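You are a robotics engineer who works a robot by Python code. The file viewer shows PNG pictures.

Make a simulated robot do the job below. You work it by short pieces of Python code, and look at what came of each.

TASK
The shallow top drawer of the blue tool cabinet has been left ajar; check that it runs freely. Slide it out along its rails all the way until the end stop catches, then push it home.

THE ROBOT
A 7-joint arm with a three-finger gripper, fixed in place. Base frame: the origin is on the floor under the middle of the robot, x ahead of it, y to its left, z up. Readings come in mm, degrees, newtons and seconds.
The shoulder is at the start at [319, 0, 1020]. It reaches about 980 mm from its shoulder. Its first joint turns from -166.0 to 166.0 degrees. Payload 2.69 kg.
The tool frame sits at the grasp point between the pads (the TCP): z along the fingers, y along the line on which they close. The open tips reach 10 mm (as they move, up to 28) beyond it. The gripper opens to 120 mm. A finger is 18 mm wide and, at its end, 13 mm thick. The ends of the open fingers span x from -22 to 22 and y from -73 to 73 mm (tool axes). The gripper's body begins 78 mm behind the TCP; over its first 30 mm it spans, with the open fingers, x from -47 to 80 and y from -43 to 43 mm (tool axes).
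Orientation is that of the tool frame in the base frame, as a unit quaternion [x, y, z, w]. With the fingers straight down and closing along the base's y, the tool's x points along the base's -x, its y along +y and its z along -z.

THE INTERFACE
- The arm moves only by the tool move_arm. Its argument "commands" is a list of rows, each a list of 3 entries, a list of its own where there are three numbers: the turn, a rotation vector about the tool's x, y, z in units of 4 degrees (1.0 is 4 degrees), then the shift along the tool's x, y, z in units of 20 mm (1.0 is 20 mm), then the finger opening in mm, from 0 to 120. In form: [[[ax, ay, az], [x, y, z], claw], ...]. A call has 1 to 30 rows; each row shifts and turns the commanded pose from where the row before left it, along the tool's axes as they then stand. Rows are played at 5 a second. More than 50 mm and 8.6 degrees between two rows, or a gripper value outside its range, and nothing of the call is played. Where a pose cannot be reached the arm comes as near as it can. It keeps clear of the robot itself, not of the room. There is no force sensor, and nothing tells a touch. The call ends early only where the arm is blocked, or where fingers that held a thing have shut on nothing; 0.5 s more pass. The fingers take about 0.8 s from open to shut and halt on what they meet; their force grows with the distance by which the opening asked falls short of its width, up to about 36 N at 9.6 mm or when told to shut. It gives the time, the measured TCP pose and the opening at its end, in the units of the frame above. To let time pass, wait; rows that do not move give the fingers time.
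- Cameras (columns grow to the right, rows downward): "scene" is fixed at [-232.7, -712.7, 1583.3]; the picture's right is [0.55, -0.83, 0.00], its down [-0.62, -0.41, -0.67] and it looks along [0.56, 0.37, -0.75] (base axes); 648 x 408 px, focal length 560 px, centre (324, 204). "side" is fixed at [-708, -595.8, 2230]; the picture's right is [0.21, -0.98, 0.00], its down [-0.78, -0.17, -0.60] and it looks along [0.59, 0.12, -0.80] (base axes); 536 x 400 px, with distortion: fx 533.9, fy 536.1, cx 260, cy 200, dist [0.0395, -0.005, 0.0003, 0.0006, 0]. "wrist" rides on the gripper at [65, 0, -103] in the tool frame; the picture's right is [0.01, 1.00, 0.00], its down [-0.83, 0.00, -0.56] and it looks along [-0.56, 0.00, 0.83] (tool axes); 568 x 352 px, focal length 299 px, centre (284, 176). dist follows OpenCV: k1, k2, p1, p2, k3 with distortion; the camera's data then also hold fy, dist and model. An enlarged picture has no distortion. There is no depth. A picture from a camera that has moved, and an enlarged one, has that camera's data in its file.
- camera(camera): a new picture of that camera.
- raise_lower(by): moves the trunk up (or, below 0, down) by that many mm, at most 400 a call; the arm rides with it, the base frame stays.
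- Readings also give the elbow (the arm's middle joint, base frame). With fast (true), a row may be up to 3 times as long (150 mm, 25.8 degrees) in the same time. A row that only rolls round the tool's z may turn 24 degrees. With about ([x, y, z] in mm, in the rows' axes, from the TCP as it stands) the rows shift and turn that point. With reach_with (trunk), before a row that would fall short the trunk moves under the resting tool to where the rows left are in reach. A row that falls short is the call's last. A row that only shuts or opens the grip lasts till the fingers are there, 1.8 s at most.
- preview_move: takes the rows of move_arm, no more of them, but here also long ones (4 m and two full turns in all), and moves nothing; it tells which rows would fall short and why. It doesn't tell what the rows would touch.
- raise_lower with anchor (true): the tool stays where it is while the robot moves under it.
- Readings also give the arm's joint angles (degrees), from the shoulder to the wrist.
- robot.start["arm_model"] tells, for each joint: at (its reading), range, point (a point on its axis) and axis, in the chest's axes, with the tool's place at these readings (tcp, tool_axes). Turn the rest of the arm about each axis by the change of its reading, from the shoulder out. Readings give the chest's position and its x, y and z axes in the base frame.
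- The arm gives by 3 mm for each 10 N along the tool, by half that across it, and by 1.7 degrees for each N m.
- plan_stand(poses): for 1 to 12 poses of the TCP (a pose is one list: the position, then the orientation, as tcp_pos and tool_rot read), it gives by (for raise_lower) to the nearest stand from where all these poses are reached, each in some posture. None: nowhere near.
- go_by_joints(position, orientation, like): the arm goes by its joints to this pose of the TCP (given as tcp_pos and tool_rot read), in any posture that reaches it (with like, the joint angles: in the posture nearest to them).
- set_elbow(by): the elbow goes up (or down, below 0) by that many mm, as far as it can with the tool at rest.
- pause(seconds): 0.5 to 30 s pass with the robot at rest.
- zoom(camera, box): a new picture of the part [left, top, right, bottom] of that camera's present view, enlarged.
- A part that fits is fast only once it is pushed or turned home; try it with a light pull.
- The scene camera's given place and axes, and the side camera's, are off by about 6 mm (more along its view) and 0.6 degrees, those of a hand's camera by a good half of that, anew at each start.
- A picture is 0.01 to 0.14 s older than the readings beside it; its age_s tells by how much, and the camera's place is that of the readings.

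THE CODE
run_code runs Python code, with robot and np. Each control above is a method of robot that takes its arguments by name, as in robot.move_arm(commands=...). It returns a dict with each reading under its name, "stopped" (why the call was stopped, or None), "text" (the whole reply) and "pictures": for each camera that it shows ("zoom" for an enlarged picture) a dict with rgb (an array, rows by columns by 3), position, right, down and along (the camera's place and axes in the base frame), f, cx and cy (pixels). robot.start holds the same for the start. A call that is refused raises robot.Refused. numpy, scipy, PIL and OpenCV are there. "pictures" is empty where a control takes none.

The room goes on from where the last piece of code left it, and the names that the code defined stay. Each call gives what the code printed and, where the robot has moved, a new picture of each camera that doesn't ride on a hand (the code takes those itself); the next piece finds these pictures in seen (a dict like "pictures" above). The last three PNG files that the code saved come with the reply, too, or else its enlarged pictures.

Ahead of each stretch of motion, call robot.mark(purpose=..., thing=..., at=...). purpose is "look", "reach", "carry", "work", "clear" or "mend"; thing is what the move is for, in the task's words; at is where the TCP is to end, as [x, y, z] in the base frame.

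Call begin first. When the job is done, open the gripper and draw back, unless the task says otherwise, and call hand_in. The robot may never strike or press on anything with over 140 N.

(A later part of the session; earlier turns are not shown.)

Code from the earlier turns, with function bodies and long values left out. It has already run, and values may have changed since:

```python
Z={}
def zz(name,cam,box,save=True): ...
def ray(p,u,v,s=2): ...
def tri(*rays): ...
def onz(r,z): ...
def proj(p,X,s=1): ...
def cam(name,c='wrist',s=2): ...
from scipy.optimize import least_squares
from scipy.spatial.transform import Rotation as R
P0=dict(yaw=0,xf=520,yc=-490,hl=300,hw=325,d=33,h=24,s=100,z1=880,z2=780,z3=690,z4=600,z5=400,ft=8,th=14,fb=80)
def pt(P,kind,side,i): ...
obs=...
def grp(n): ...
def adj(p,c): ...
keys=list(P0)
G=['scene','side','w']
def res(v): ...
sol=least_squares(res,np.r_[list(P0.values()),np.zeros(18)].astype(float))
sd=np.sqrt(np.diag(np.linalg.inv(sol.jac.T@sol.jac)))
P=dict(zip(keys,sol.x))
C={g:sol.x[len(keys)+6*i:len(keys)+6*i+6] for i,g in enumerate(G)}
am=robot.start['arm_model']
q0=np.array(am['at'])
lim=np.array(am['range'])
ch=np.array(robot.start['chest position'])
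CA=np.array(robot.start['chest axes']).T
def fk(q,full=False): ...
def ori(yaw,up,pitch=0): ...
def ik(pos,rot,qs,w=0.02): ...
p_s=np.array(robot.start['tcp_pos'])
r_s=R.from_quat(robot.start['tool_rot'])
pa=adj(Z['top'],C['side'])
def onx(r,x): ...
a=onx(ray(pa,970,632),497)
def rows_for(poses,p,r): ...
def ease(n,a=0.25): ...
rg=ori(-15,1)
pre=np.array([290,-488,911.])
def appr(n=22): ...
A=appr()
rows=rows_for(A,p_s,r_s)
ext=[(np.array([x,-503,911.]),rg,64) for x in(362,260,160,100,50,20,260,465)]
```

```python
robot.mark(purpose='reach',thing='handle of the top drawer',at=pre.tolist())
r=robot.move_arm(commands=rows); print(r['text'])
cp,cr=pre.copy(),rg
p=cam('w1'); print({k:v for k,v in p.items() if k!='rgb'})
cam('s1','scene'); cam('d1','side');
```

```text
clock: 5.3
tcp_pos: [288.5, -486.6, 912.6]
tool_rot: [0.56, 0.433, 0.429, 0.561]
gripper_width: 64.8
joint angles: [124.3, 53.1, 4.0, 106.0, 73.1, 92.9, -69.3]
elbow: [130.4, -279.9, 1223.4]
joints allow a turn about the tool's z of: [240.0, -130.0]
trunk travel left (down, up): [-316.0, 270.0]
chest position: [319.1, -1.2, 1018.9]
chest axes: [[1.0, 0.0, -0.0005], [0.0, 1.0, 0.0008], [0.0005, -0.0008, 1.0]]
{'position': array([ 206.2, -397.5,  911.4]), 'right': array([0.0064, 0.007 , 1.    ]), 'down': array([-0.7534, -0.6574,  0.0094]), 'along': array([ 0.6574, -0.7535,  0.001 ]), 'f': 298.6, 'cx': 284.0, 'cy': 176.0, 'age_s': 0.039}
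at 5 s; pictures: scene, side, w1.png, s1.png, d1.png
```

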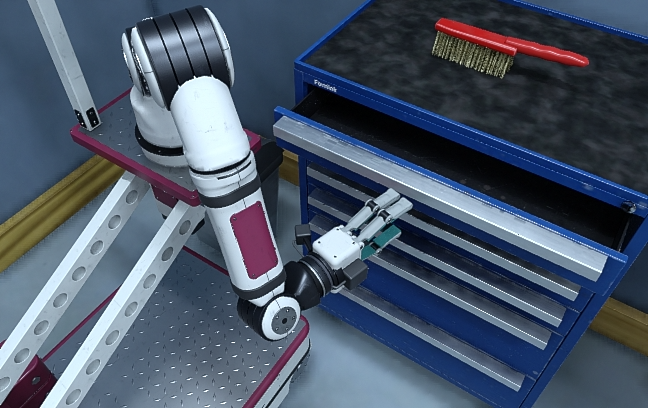

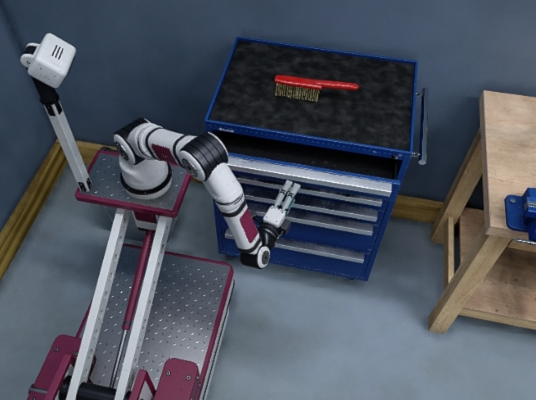

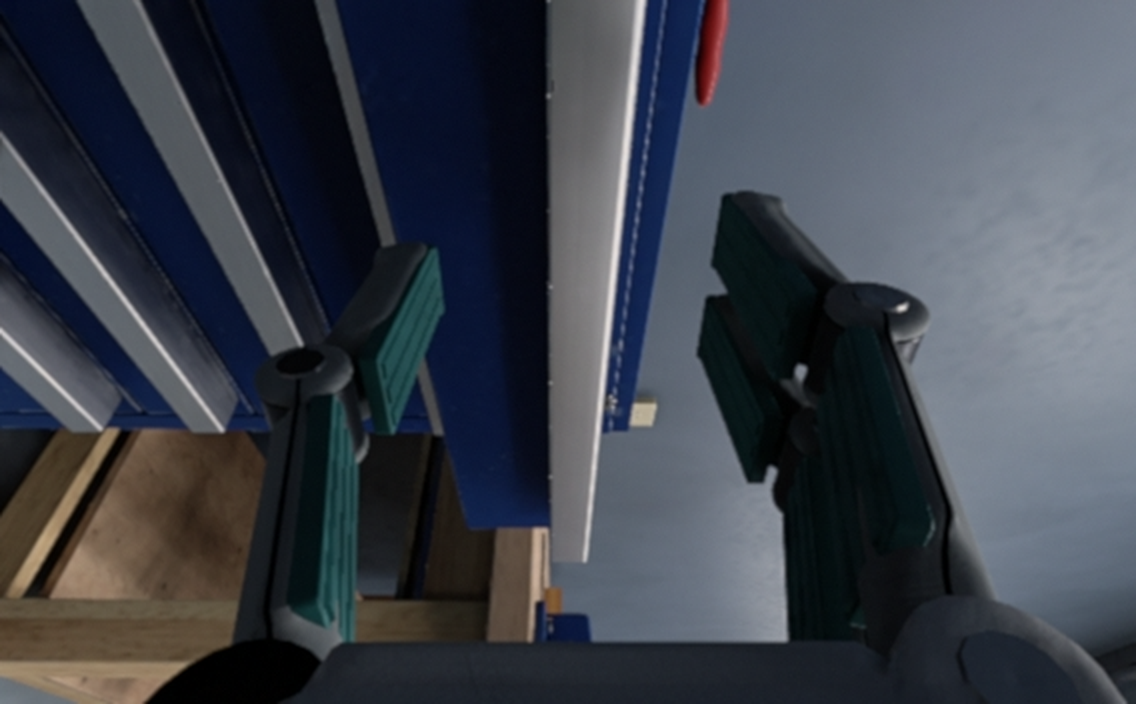

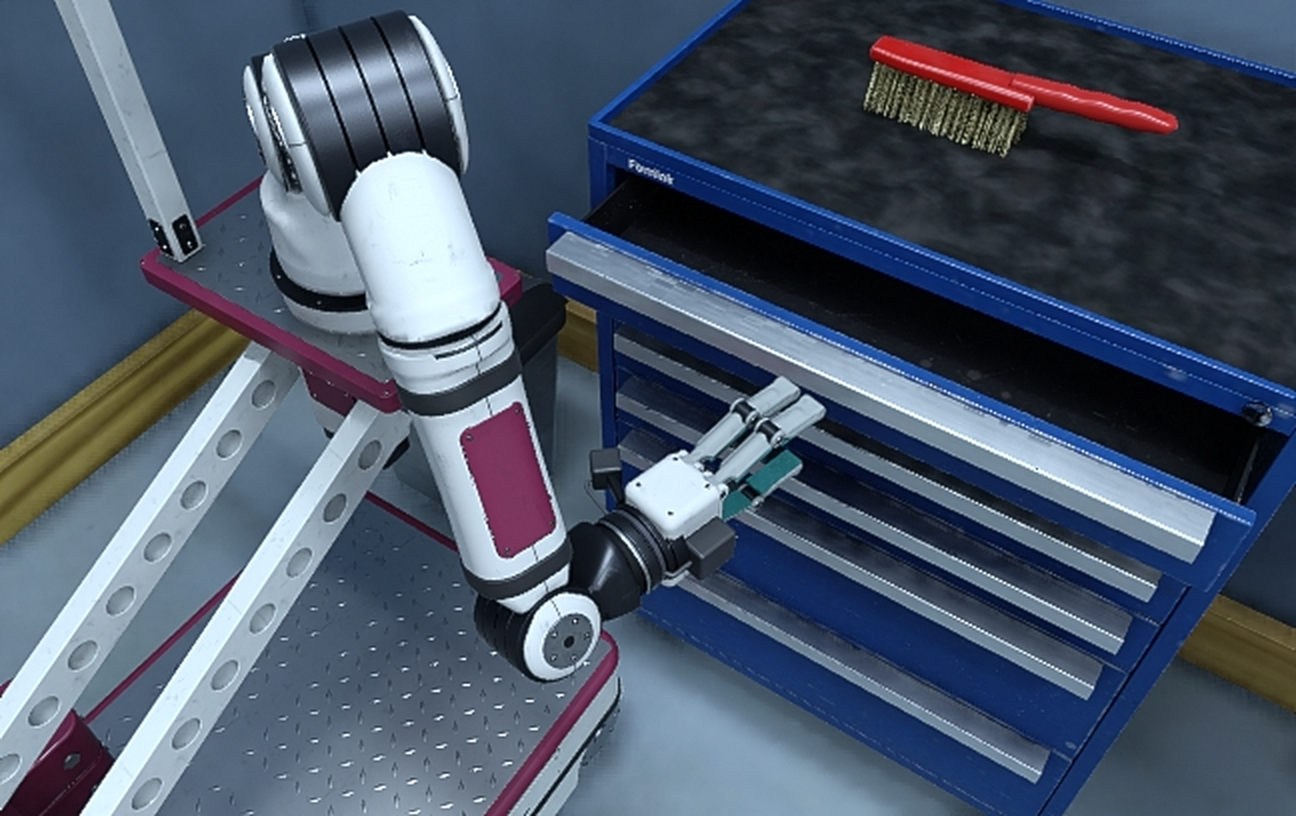

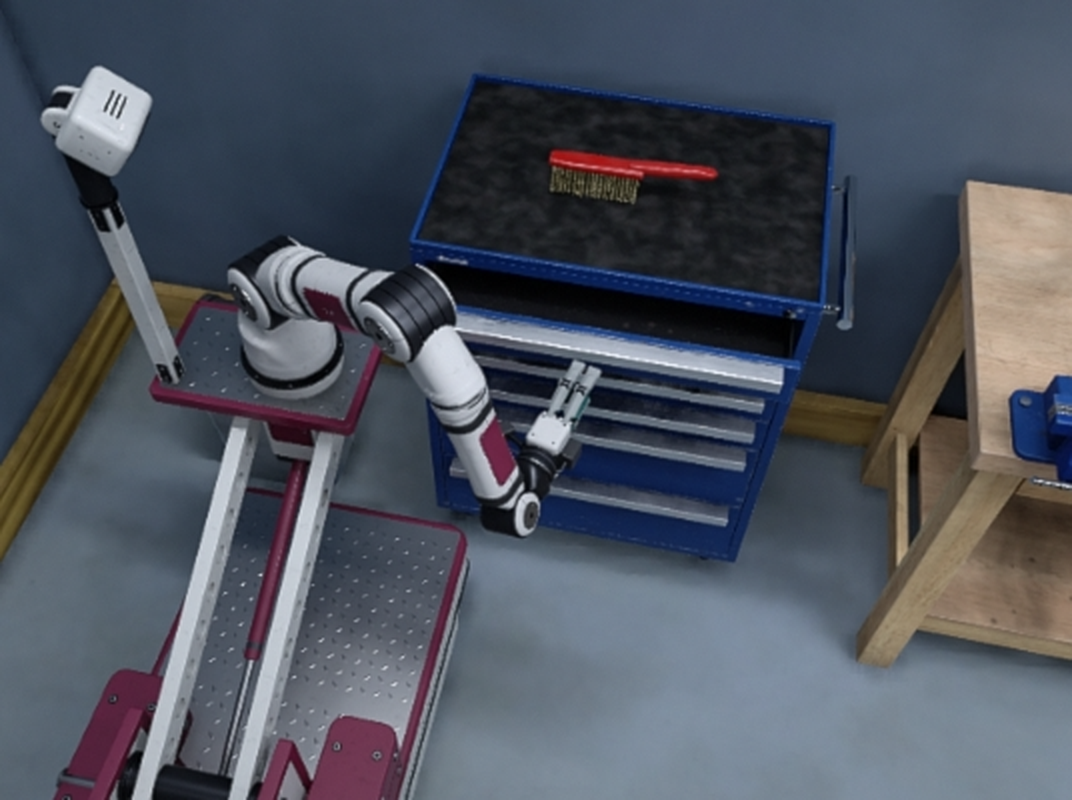

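```python
r1=r
zz('w1a','wrist',[205,190,345,290]); zz('w1b','wrist',[170,0,420,155]); zz('s1a','scene',[340,165,440,265]);
```

```text
at 5 s; pictures: w1a.png, w1b.png, s1a.png
```

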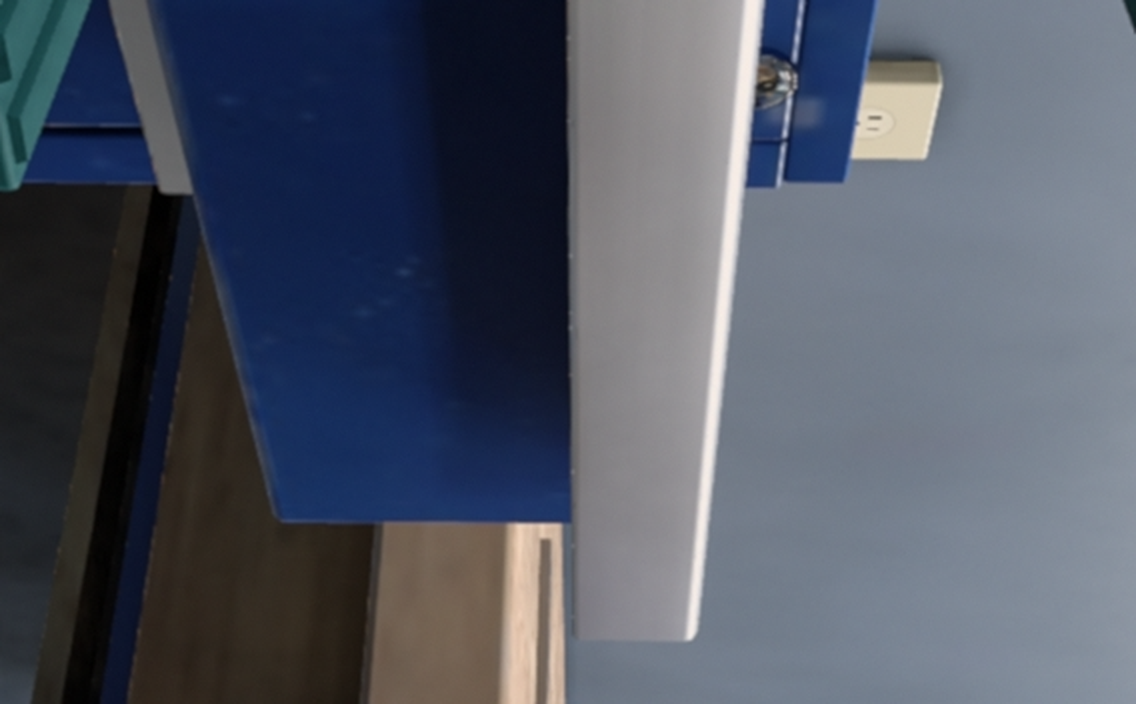

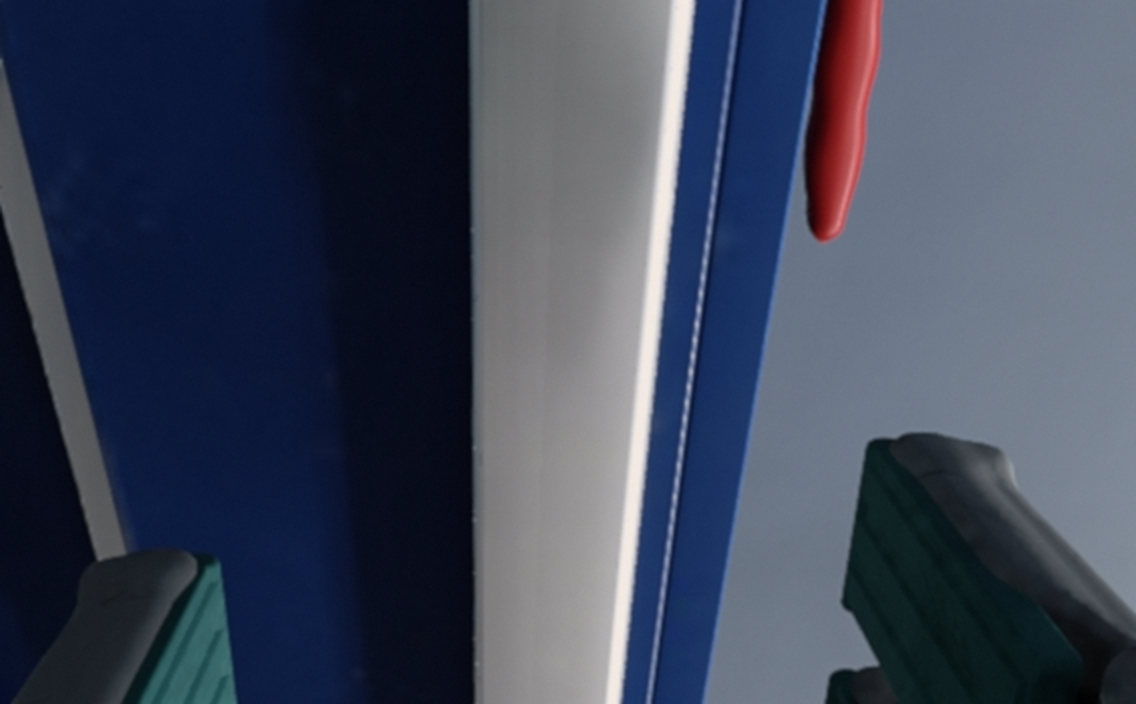

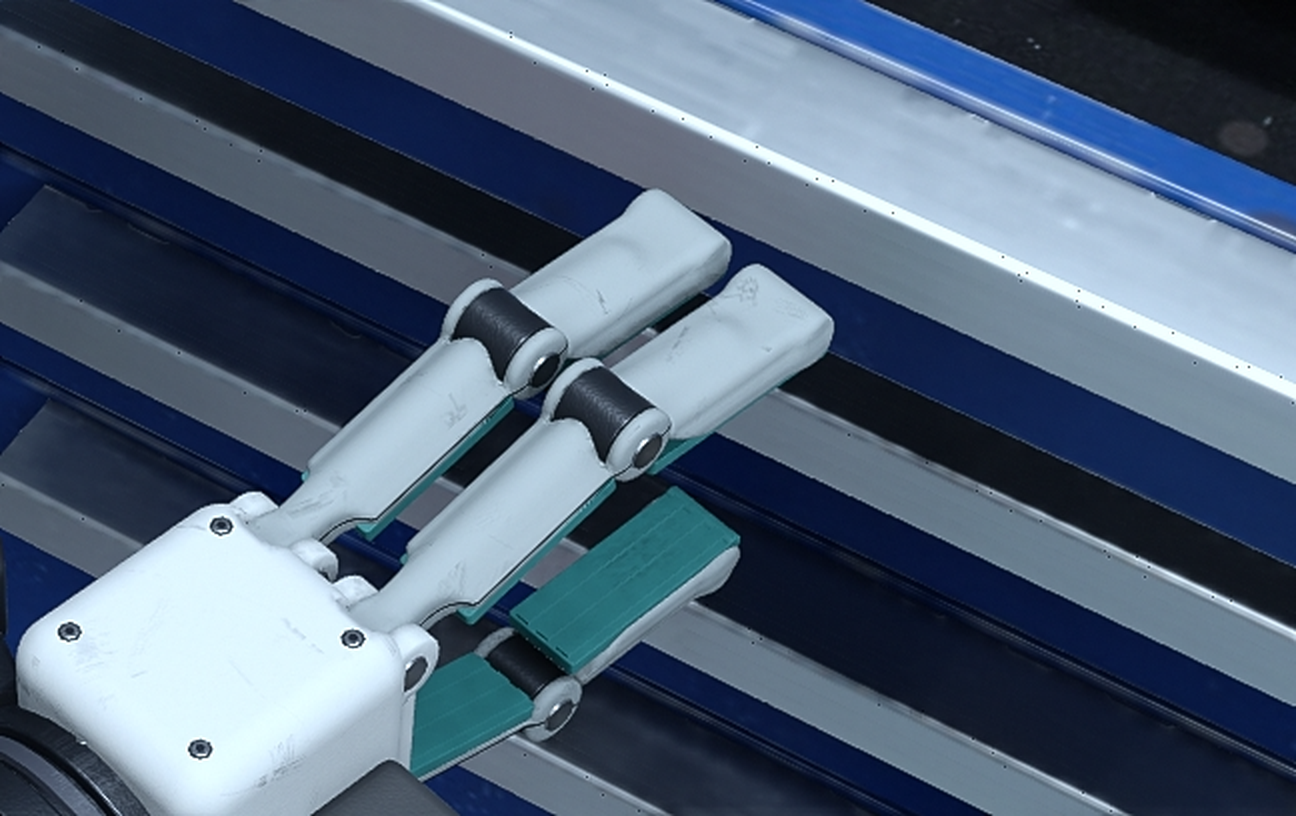

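```python
def adj(p,c):
    B=np.c_[p['right'],p['down'],p['along']]
    Rm=R.from_rotvec(B@np.radians(c[3:])).as_matrix(); q=dict(p); q['position']=p['position']+B@c[:3]
    for k in('right','down','along'): q[k]=Rm@p[k]
    return q
obs+=[('w1a','tf',-1,1,697,640),('w1a','bf',-1,1,573,640),('w1a','Fb',-1,1,277,523),('w1','tf',-1,2,225,432),('w1','bf',-1,2,191,431),('w1','tf',-1,3,103,432),('w1','bf',-1,3,70,431),('w1','tb',-1,2,238,399),('w1','tb',-1,3,122,398)]
lines=[('w1b','tf',696,0),('w1b','tf',622,703),('w1b','bf',470,0),('w1b','bf',475,703),('w1b','Fb',2,60),('w1b','Fb',126,550)]
tp=np.array(r1['tcp_pos']);tr=R.from_quat(r1['tool_rot']);gw=r1['gripper_width']/2
fobs=[('s1a',9,-gw,675,487),('s1a',-9,-gw,740,540),('w1',9,-gw,438,249),('w1',-9,-gw,444,311),('w1',22,gw,723,195),('w1',4,gw,712,265),('w1',-4,gw,706,298),('w1',-22,gw,697,352)]
P0['tip']=26; keys=list(P0)
def res(v):
    P=dict(zip(keys,v)); C={g:v[len(keys)+6*i:len(keys)+6*i+6] for i,g in enumerate(G)}
    r=[]
    for n,k,s,i,u,w in obs: r+=list((proj(adj(Z[n],C[grp(n)]),pt(P,k,s,i),2)-[u,w])/2)
    for n,k,u,w in lines:
        q=adj(Z[n],C['w']); a=pt(P,k,-1,1); b=(a+pt(P,k,1,1))/2; a=proj(q,a,2);b=proj(q,b,2); d=(b-a)/np.linalg.norm(b-a)
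        r.append((d[0]*(w-a[1])-d[1]*(u-a[0]))/2)
    for n,x,y,u,w in fobs: r+=list((proj(adj(Z[n],C['scene' if n=='s1a' else 'w']),tp+tr.apply([x,y,P['tip']]),2)-[u,w])/6)
    for g in G:
        f=.55 if g=='w' else 1
        r+=list(C[g][:3]/(4*f))+list(C[g][3:]/(.4*f))
    return np.array(r)
sol=least_squares(res,np.r_[[P.get(k,26) for k in keys],np.zeros(18)].astype(float))
sd=np.sqrt(np.diag(np.linalg.inv(sol.jac.T@sol.jac)))
P=dict(zip(keys,sol.x)); C={g:sol.x[len(keys)+6*i:len(keys)+6*i+6] for i,g in enumerate(G)}
for k,s in zip(keys,sd): print(k,round(P[k],2),'+-',round(s,2))
print({g:C[g].round(2) for g in G}, np.abs(sol.fun).max(), sol.fun.std()); print(sol.fun[-58:].round(1))
print((pt(P,'tf',1,1)+pt(P,'tf',-1,1))/2)
```

```text
yaw -0.86 +- 0.09
xf 475.49 +- 1.17
yc -475.86 +- 0.48
hl 274.87 +- 0.59
hw 295.94 +- 0.63
d 29.39 +- 0.22
h 22.25 +- 0.18
s 96.48 +- 0.6
z1 930.1 +- 0.39
z2 736.93 +- 0.85
z3 645.49 +- 1.06
z4 558.0 +- 1.37
z5 352.98 +- 1.95
ft 3.26 +- 0.34
th 13.71 +- 0.36
fb 75.62 +- 0.34
tip 7.17 +- 0.97
{'scene': array([-2.060e+01, -2.883e+01,  4.835e+01, -1.360e+00, -4.000e-02,
        1.320e+00]), 'side': array([-11.08,  -8.55,  11.08,  -0.78,  -0.63,  -1.26]), 'w': array([-5.18, 11.48, 17.59,  0.8 ,  2.65,  0.47])} 29.073990284365266 7.035908918832311
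[ -8.8   2.1 -16.1   3.2 -20.4   7.7  29.1  -3.2  28.8  -2.7  18.5  -2.9
  17.4  -2.4  28.8  -4.1  18.8  -3.5  -6.    0.6  -0.8   5.   -1.8   5.2
  12.6  13.7  13.8  14.2  -8.1  -6.6  -6.9  -1.6   8.2  -9.7   6.6  -4.4
   6.3  -3.3   5.1   0.8  -5.2  -7.2  12.1  -3.4  -0.1   3.3  -2.8  -2.1
   2.8  -1.9  -1.6  -3.2  -2.4   5.2   8.    3.6  12.    2.1]
[ 349.63115759 -473.96764348  930.09605305]
at 5 s; pictures: none, as the robot has not moved
```

```python
allobs=list(obs); obs=[o for o in allobs if o[0]!='w1']
def fit():
    global P,C,sol
    sol=least_squares(res,np.r_[[P0[k] for k in keys],np.zeros(18)].astype(float))
    sd=np.sqrt(np.diag(np.linalg.pinv(sol.jac.T@sol.jac)))
    P=dict(zip(keys,sol.x)); C={g:sol.x[len(keys)+6*i:len(keys)+6*i+6] for i,g in enumerate(G)}
    print({k:(round(float(P[k]),2),round(float(s),2)) for k,s in zip(keys,sd)})
    print({g:C[g].round(2) for g in G}, np.abs(sol.fun).max(), sol.fun.std()); print(sol.fun[-46:].round(1))
    print((pt(P,'tf',1,1)+pt(P,'tf',-1,1))/2)
fit()
for n,k,s,i,u,w in allobs[-9:]: print(n,k,i,(u,w),proj(adj(Z[n],C['w']),pt(P,k,s,i),2).round(0))
for n in('w1','w1a','w1b'): print({k:v for k,v in Z[n].items() if k!='rgb'})
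```

```text
{'yaw': (-0.0, 0.1), 'xf': (490.77, 1.35), 'yc': (-499.1, 0.6), 'hl': (288.74, 0.71), 'hw': (312.77, 0.77), 'd': (32.98, 0.25), 'h': (23.46, 0.2), 's': (99.59, 0.81), 'z1': (928.97, 0.47), 'z2': (742.97, 0.95), 'z3': (649.98, 1.16), 'z4': (556.79, 1.48), 'z5': (352.7, 2.11), 'ft': (2.73, 0.35), 'th': (14.34, 0.38), 'fb': (85.26, 0.42), 'tip': (22.02, 1.08)}
{'scene': array([-3.48, -0.38, -1.29, -0.06,  0.  ,  0.1 ]), 'side': array([-0.59,  1.64,  1.34,  0.01,  0.25, -0.02]), 'w': array([-1.47,  0.96, -2.95, -0.25,  0.64, -0.25])} 2.917781617111351 0.6636003454971071
[-0.3 -0.1 -0.3 -0.6  0.7  0.7 -0.2  0.3  0.  -0.3  0.2  0.2 -0.5 -0.4
 -0.3 -0.6 -0.9 -0.9 -0.5  0.1  0.  -0.6 -0.2  0.2  0.  -0.3 -0.1  0.8
 -0.9 -0.1 -0.3 -0.2  0.   0.3 -0.1  0.4  0.3  0.   0.6 -0.1 -0.7  0.4
 -1.3 -1.1  2.9 -1.1]
[ 358.19649549 -499.092454    928.96622672]
w1a tf 1 (697, 640) [696. 640.]
w1a bf 1 (573, 640) [572. 639.]
w1a Fb 1 (277, 523) [278. 524.]
w1 tf 2 (225, 432) [344. 433.]
w1 bf 2 (191, 431) [313. 432.]
w1 tf 3 (103, 432) [222. 431.]
w1 bf 3 (70, 431) [191. 431.]
w1 tb 2 (238, 399) [354. 398.]
w1 tb 3 (122, 398) [238. 397.]
{'position': array([ 206.2, -397.5,  911.4]), 'right': array([0.0064, 0.007 , 1.    ]), 'down': array([-0.7534, -0.6574,  0.0094]), 'along': array([ 0.6574, -0.7535,  0.001 ]), 'f': 298.6, 'cx': 284.0, 'cy': 176.0, 'age_s': 0.039}
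{'position': array([ 206.2, -397.5,  911.4]), 'right': array([0.0064, 0.007 , 1.    ]), 'down': array([-0.7534, -0.6574,  0.0094]), 'along': array([ 0.6574, -0.7535,  0.001 ]), 'f': 1050.9, 'cx': 315.7, 'cy': -49.3, 'age_s': 0.039}
{'position': array([ 206.2, -397.5,  911.4]), 'right': array([0.0064, 0.007 , 1.    ]), 'down': array([-0.7534, -0.6574,  0.0094]), 'along': array([ 0.6574, -0.7535,  0.001 ]), 'f': 678.0, 'cx': 259.0, 'cy': 399.7, 'age_s': 0.039}
at 5 s; pictures: none, as the robot has not moved
```

```python
pg=np.array([355,-502,917.2])
robot.mark(purpose='reach',thing='handle of the top drawer',at=pg.tolist())
A=[(tp+(pg-tp)*t,rg,64-18*t) for t in ease(6,0.35)]+[(pg,rg,0)]
r=robot.move_arm(commands=rows_for(A,tp,rg)); print(r['text']); r2=r
cam('w2'); zz('s2a','scene',[365,140,465,240]); zz('s2R','scene',[550,220,648,295]);
```

```text
clock: 7.5
tcp_pos: [355.9, -501.7, 916.3]
tool_rot: [0.559, 0.429, 0.432, 0.563]
gripper_width: 23.6
joint angles: [119.2, 51.9, 7.3, 109.5, 79.1, 88.2, -70.5]
elbow: [159.3, -291.2, 1230.5]
joints allow a turn about the tool's z of: [240.0, -100.0]
trunk travel left (down, up): [-316.0, 270.0]
chest position: [319.1, -1.2, 1018.9]
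chest axes: [[1.0, 0.0, -0.0005], [0.0, 1.0, 0.0008], [0.0005, -0.0008, 1.0]]
at 8 s; pictures: scene, side, w2.png, s2a.png, s2R.png
```

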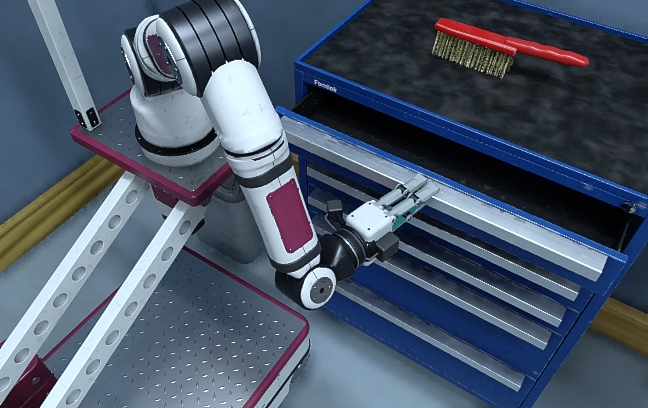

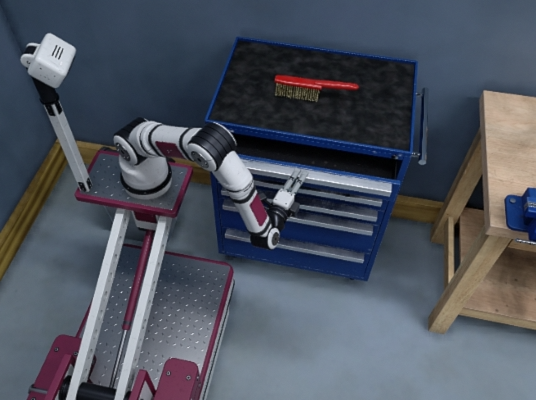

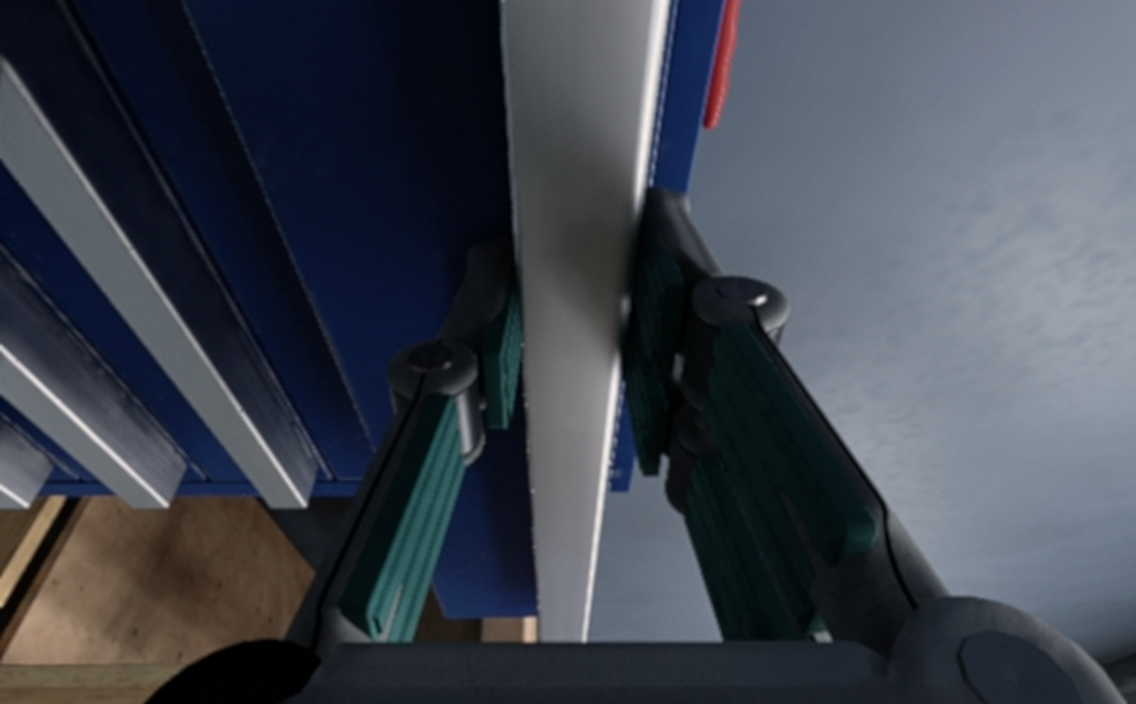

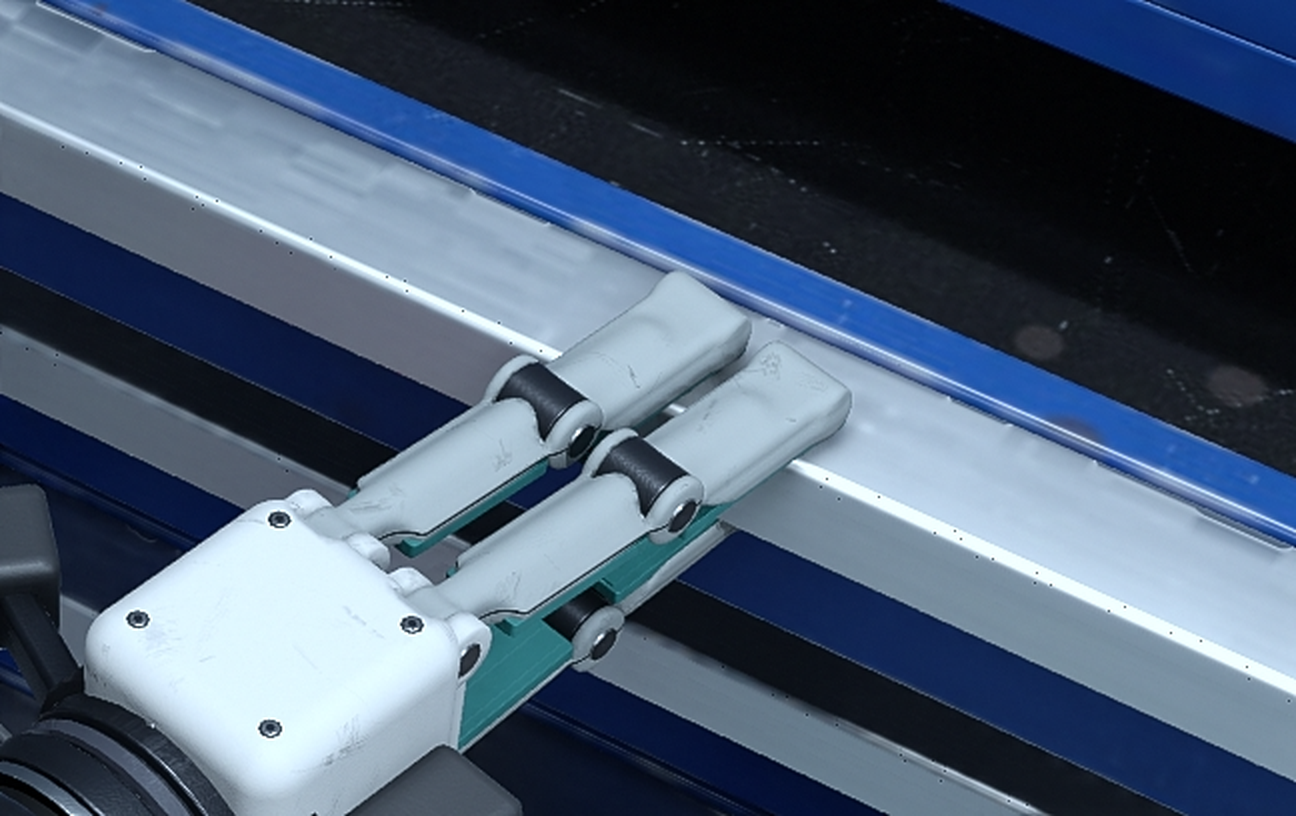

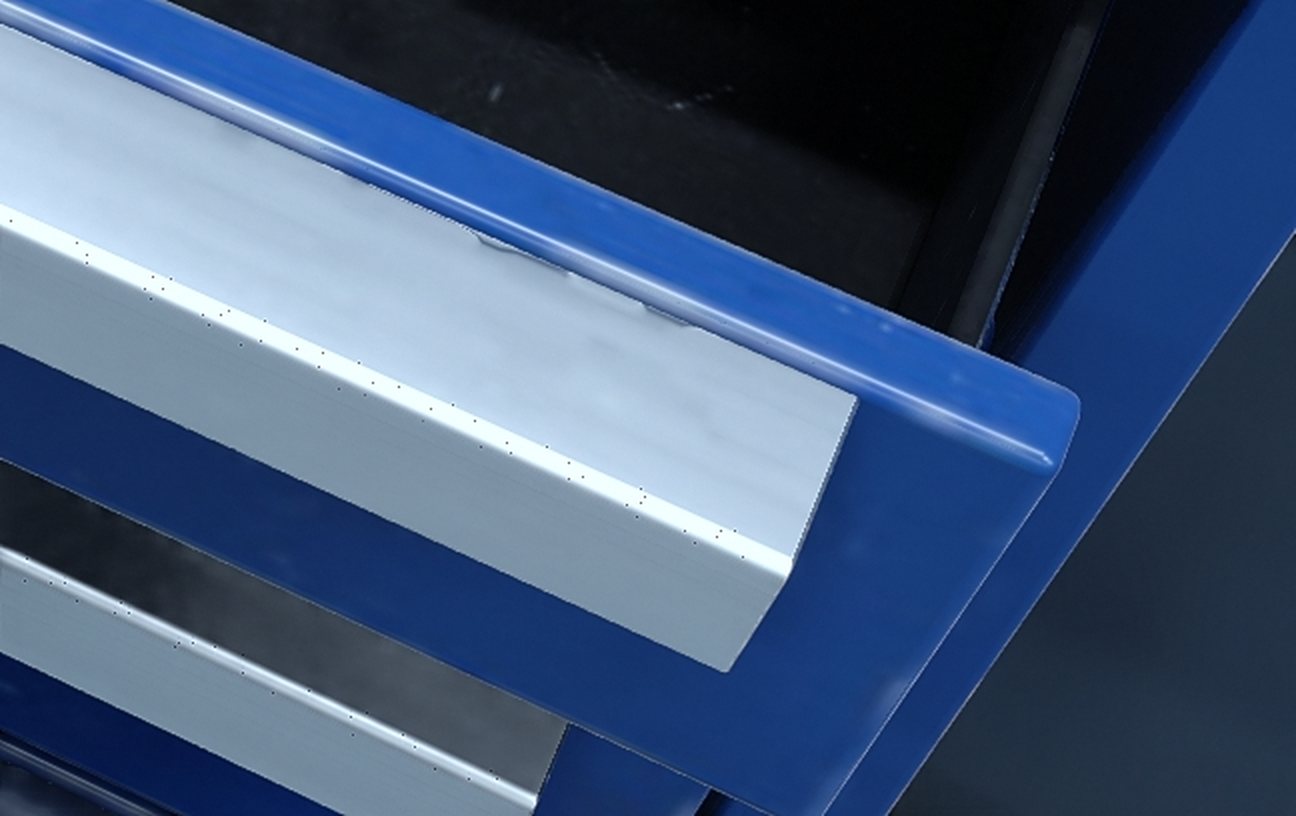

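```python
from scipy.ndimage import map_coordinates,gaussian_filter1d
def opening(sg,c='scene',yy=(-740,-660),save=None):
    base=adj(robot.start['pictures'][c],C[c]); x0=P['xf']-P['d']-sg
    u,v=proj(base,[x0+10,np.mean(yy),P['z1']]); H,W=base['rgb'].shape[:2]
    u=np.clip(u,55,W-55);v=np.clip(v,40,H-40)
    p=adj(zz(save or 'tmp',c,[int(u-54),int(v-39),int(u+54),int(v+39)],bool(save)),C[c])
    xs=np.arange(x0-12,x0+45,0.1); ys=np.linspace(*yy,40)
    X=np.stack(np.broadcast_arrays(xs[:,None],ys[None],P['z1']),-1)-p['position']; z=X@p['along']
    pr=map_coordinates(p['rgb'][...,0].astype(float),[p['cy']+p['f']*(X@p['down'])/z,p['cx']+p['f']*(X@p['right'])/z],order=1,mode='nearest').mean(1)
    return round(P['xf']-P['d']-xs[np.argmax(gaussian_filter1d(pr,5))],1)
print('before',opening(100),opening(100,'side'))
cp=pg.copy()
def slide(dx,n,a=0.3,g=0):
    global cp
    e=cp+[dx,0,0]
    r=robot.move_arm(commands=rows_for([(cp+(e-cp)*t,rg,g) for t in ease(n,a)],cp,rg)); cp=e
    sg=P['s']+r2['tcp_pos'][0]-r['tcp_pos'][0]
    print('cmd',cp[0],'cmd open',round(P['s']+pg[0]-cp[0],1),'tcp',r['tcp_pos'],r['tool_rot'],r['gripper_width'],r['stopped'],'tcp open',round(sg,1),'seen',opening(sg),opening(sg,'side'))
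    return r
robot.mark(purpose='work',thing='top drawer: slide it out to the end stop',at=[205,-502,917.2])
r=slide(-150,12); cam('w3'); zz('d3','side',[190,100,430,280]);
```

```text
before 99.0 99.0
cmd 205.0 cmd open 249.6 tcp [204.5, -502.5, 915.5] [0.556, 0.428, 0.436, 0.563] 23.3 None tcp open 251.0 seen 248.1 247.9
at 10 s; pictures: scene, side, w3.png, d3.png
```

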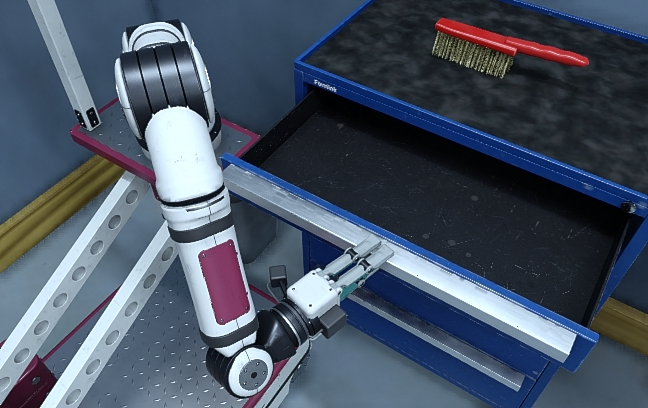

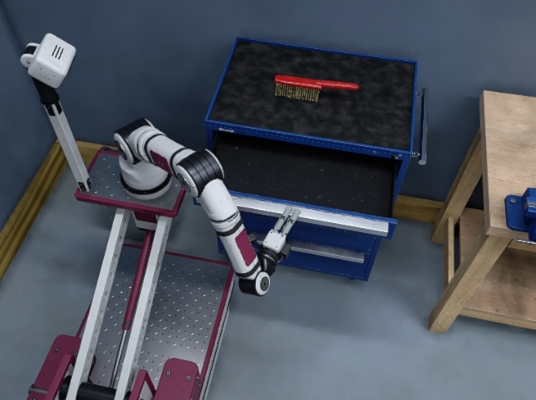

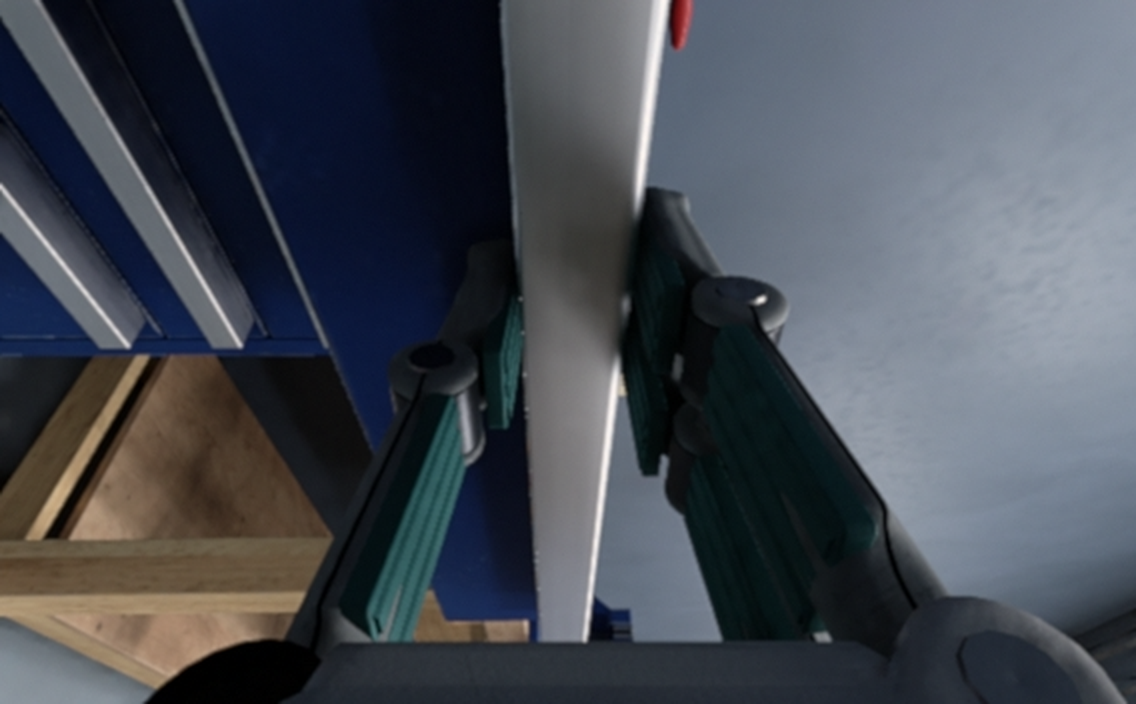

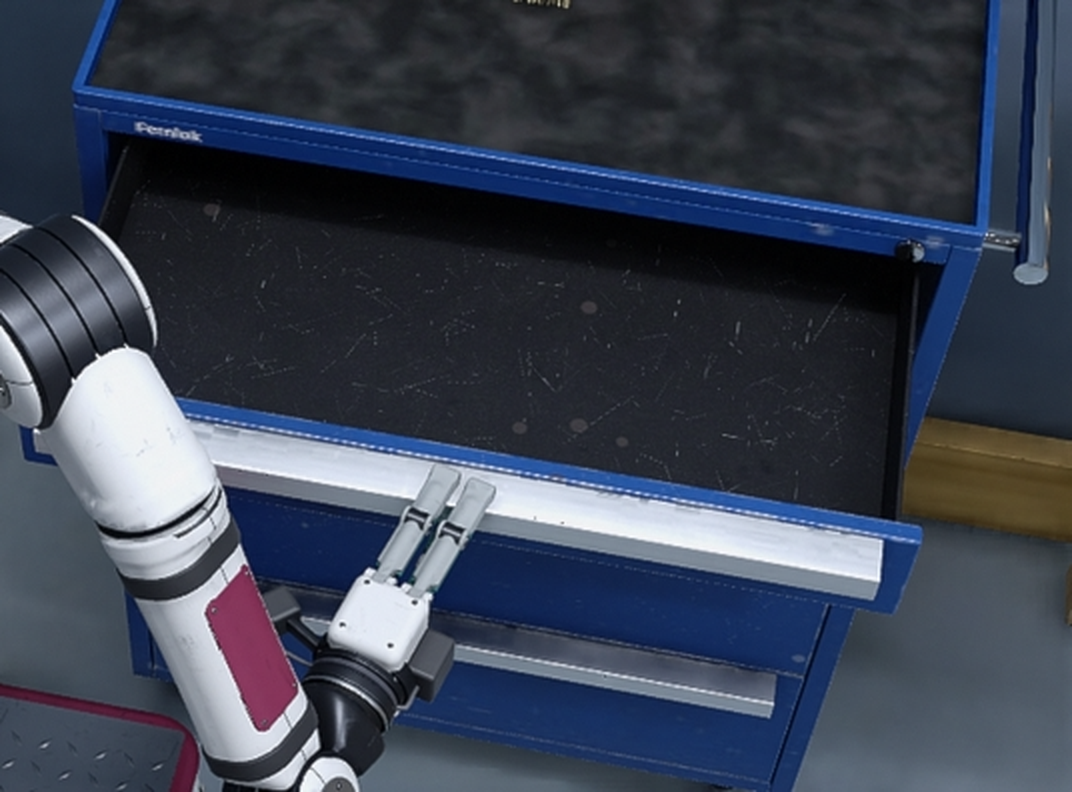

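```python
for i in range(9):
    robot.mark(purpose='work',thing='top drawer: slide it out to the end stop',at=(cp+[-20,0,0]).tolist())
    r=slide(-20,2)
    so=P['s']+pg[0]-cp[0]; lag=so-opening(so,'side')
    if lag>5 or r['stopped'] or r['tcp_pos'][0]-cp[0]>5 or r['gripper_width']<20: break
print(lag,r['text']); cam('w4'); zz('d4','side',[190,100,430,300]);
```

```text
cmd 185.0 cmd open 269.6 tcp [184.4, -501.7, 916.2] [0.556, 0.429, 0.436, 0.563] 23.3 None tcp open 271.1 seen 268.3 268.4
cmd 165.0 cmd open 289.6 tcp [165.8, -501.9, 916.2] [0.556, 0.429, 0.436, 0.563] 23.3 None tcp open 289.7 seen 287.0 287.0
cmd 145.0 cmd open 309.6 tcp [145.0, -502.4, 916.7] [0.556, 0.428, 0.437, 0.562] 23.3 None tcp open 310.5 seen 306.8 305.5
cmd 125.0 cmd open 329.6 tcp [125.8, -502.8, 916.8] [0.556, 0.429, 0.437, 0.563] 23.3 None tcp open 329.7 seen 326.3 325.4
cmd 105.0 cmd open 349.6 tcp [105.8, -501.4, 916.1] [0.556, 0.429, 0.437, 0.563] 23.3 None tcp open 349.7 seen 346.2 347.1
cmd 85.0 cmd open 369.6 tcp [85.7, -503.4, 915.8] [0.556, 0.428, 0.437, 0.562] 23.3 None tcp open 369.8 seen 365.7 366.5
cmd 65.0 cmd open 389.6 tcp [79.9, -501.6, 917.0] [0.552, 0.432, 0.442, 0.56] 23.8 None tcp open 375.6 seen 370.6 371.8
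17.890400578216997 clock: 15.4
tcp_pos: [79.9, -501.6, 917.0]
tool_rot: [0.552, 0.432, 0.442, 0.56]
gripper_width: 23.8
joint angles: [140.6, 67.6, 7.7, 68.4, 61.0, 109.2, -48.0]
elbow: [30.2, -241.8, 1133.5]
joints allow a turn about the tool's z of: [220.0, -140.0]
trunk travel left (down, up): [-316.0, 270.0]
chest position: [320.2, -0.9, 1019.3]
chest axes: [[1.0, 0.0005, -0.0014], [-0.0005, 1.0, 0.0006], [0.0014, -0.0006, 1.0]]
at 15 s; pictures: scene, side, w4.png, d4.png
```

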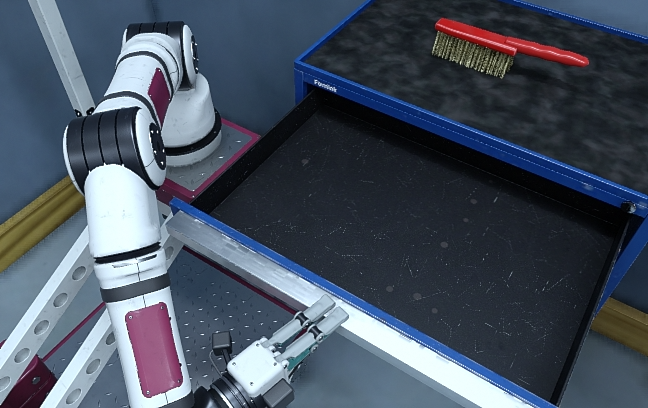

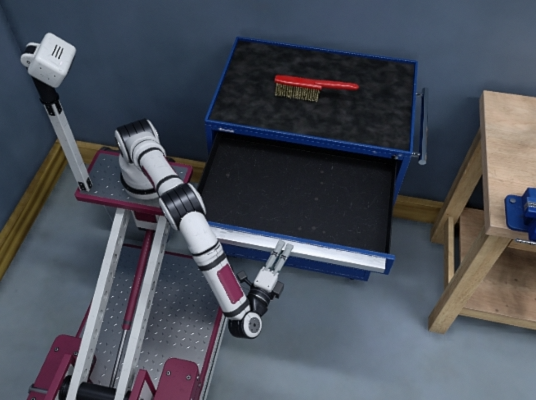

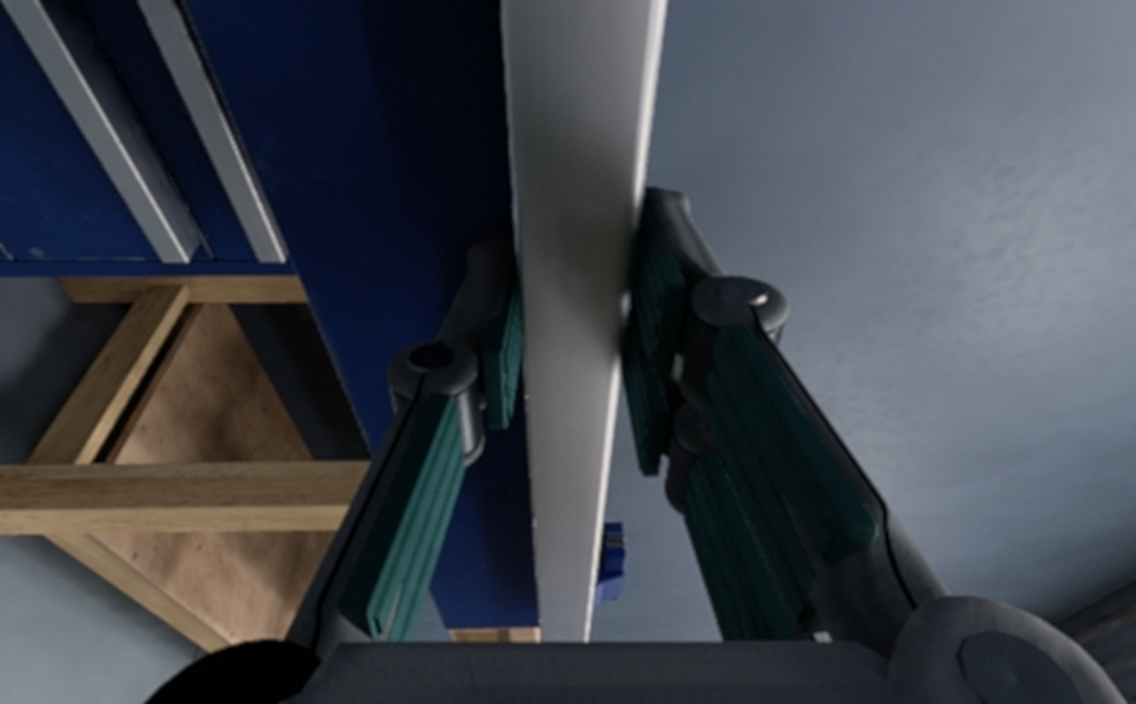

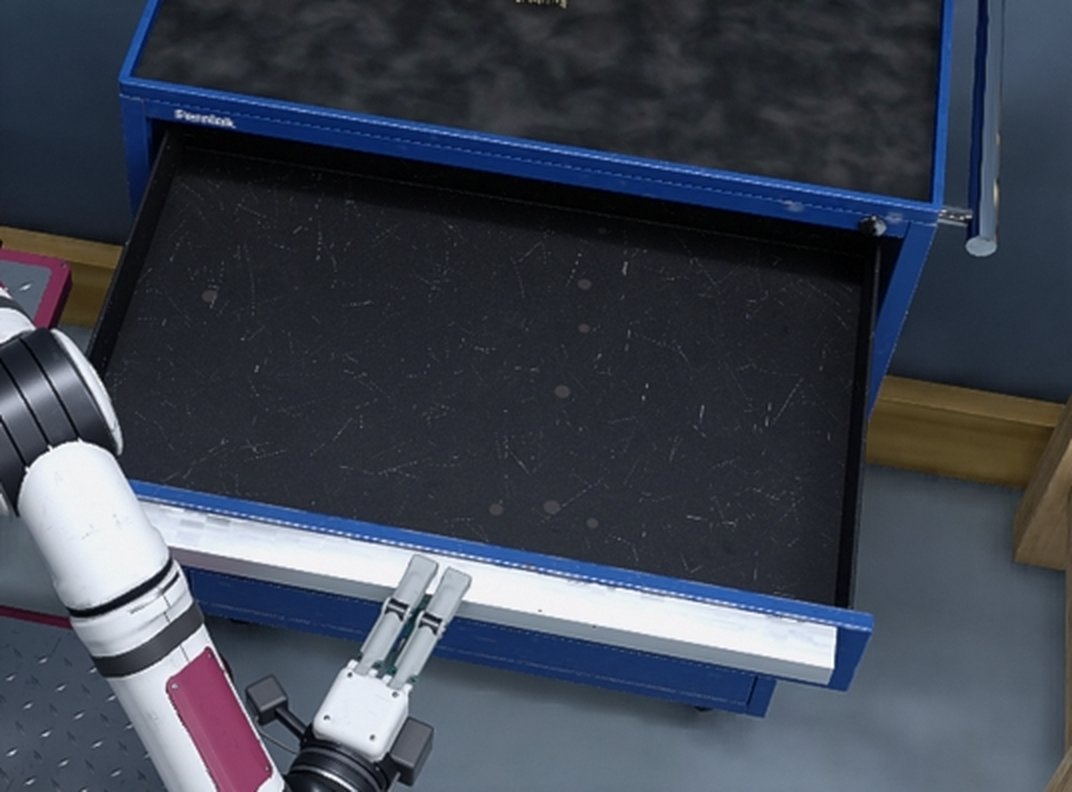

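```python
robot.mark(purpose='work',thing='top drawer: push it home',at=[435,-502,917.2])
r=slide(370,22,0.25); print(r['text']); zz('s5R','scene',[550,190,648,295]); cam('w5');
```

```text
cmd 435.0 cmd open 19.6 tcp [433.8, -501.9, 916.6] [0.559, 0.426, 0.431, 0.566] 23.4 None tcp open 21.7 seen 21.6 21.0
clock: 20.1
tcp_pos: [433.8, -501.9, 916.6]
tool_rot: [0.559, 0.426, 0.431, 0.566]
gripper_width: 23.4
joint angles: [120.8, 52.5, 20.2, 115.0, 83.4, 76.0, -74.4]
elbow: [157.7, -290.7, 1229.8]
joints allow a turn about the tool's z of: [240.0, -100.0]
trunk travel left (down, up): [-316.0, 270.0]
chest position: [319.6, -1.1, 1018.2]
chest axes: [[1.0, 0.0, -0.0006], [0.0, 1.0, 0.001], [0.0006, -0.001, 1.0]]
at 20 s; pictures: scene, side, s5R.png, w5.png
```

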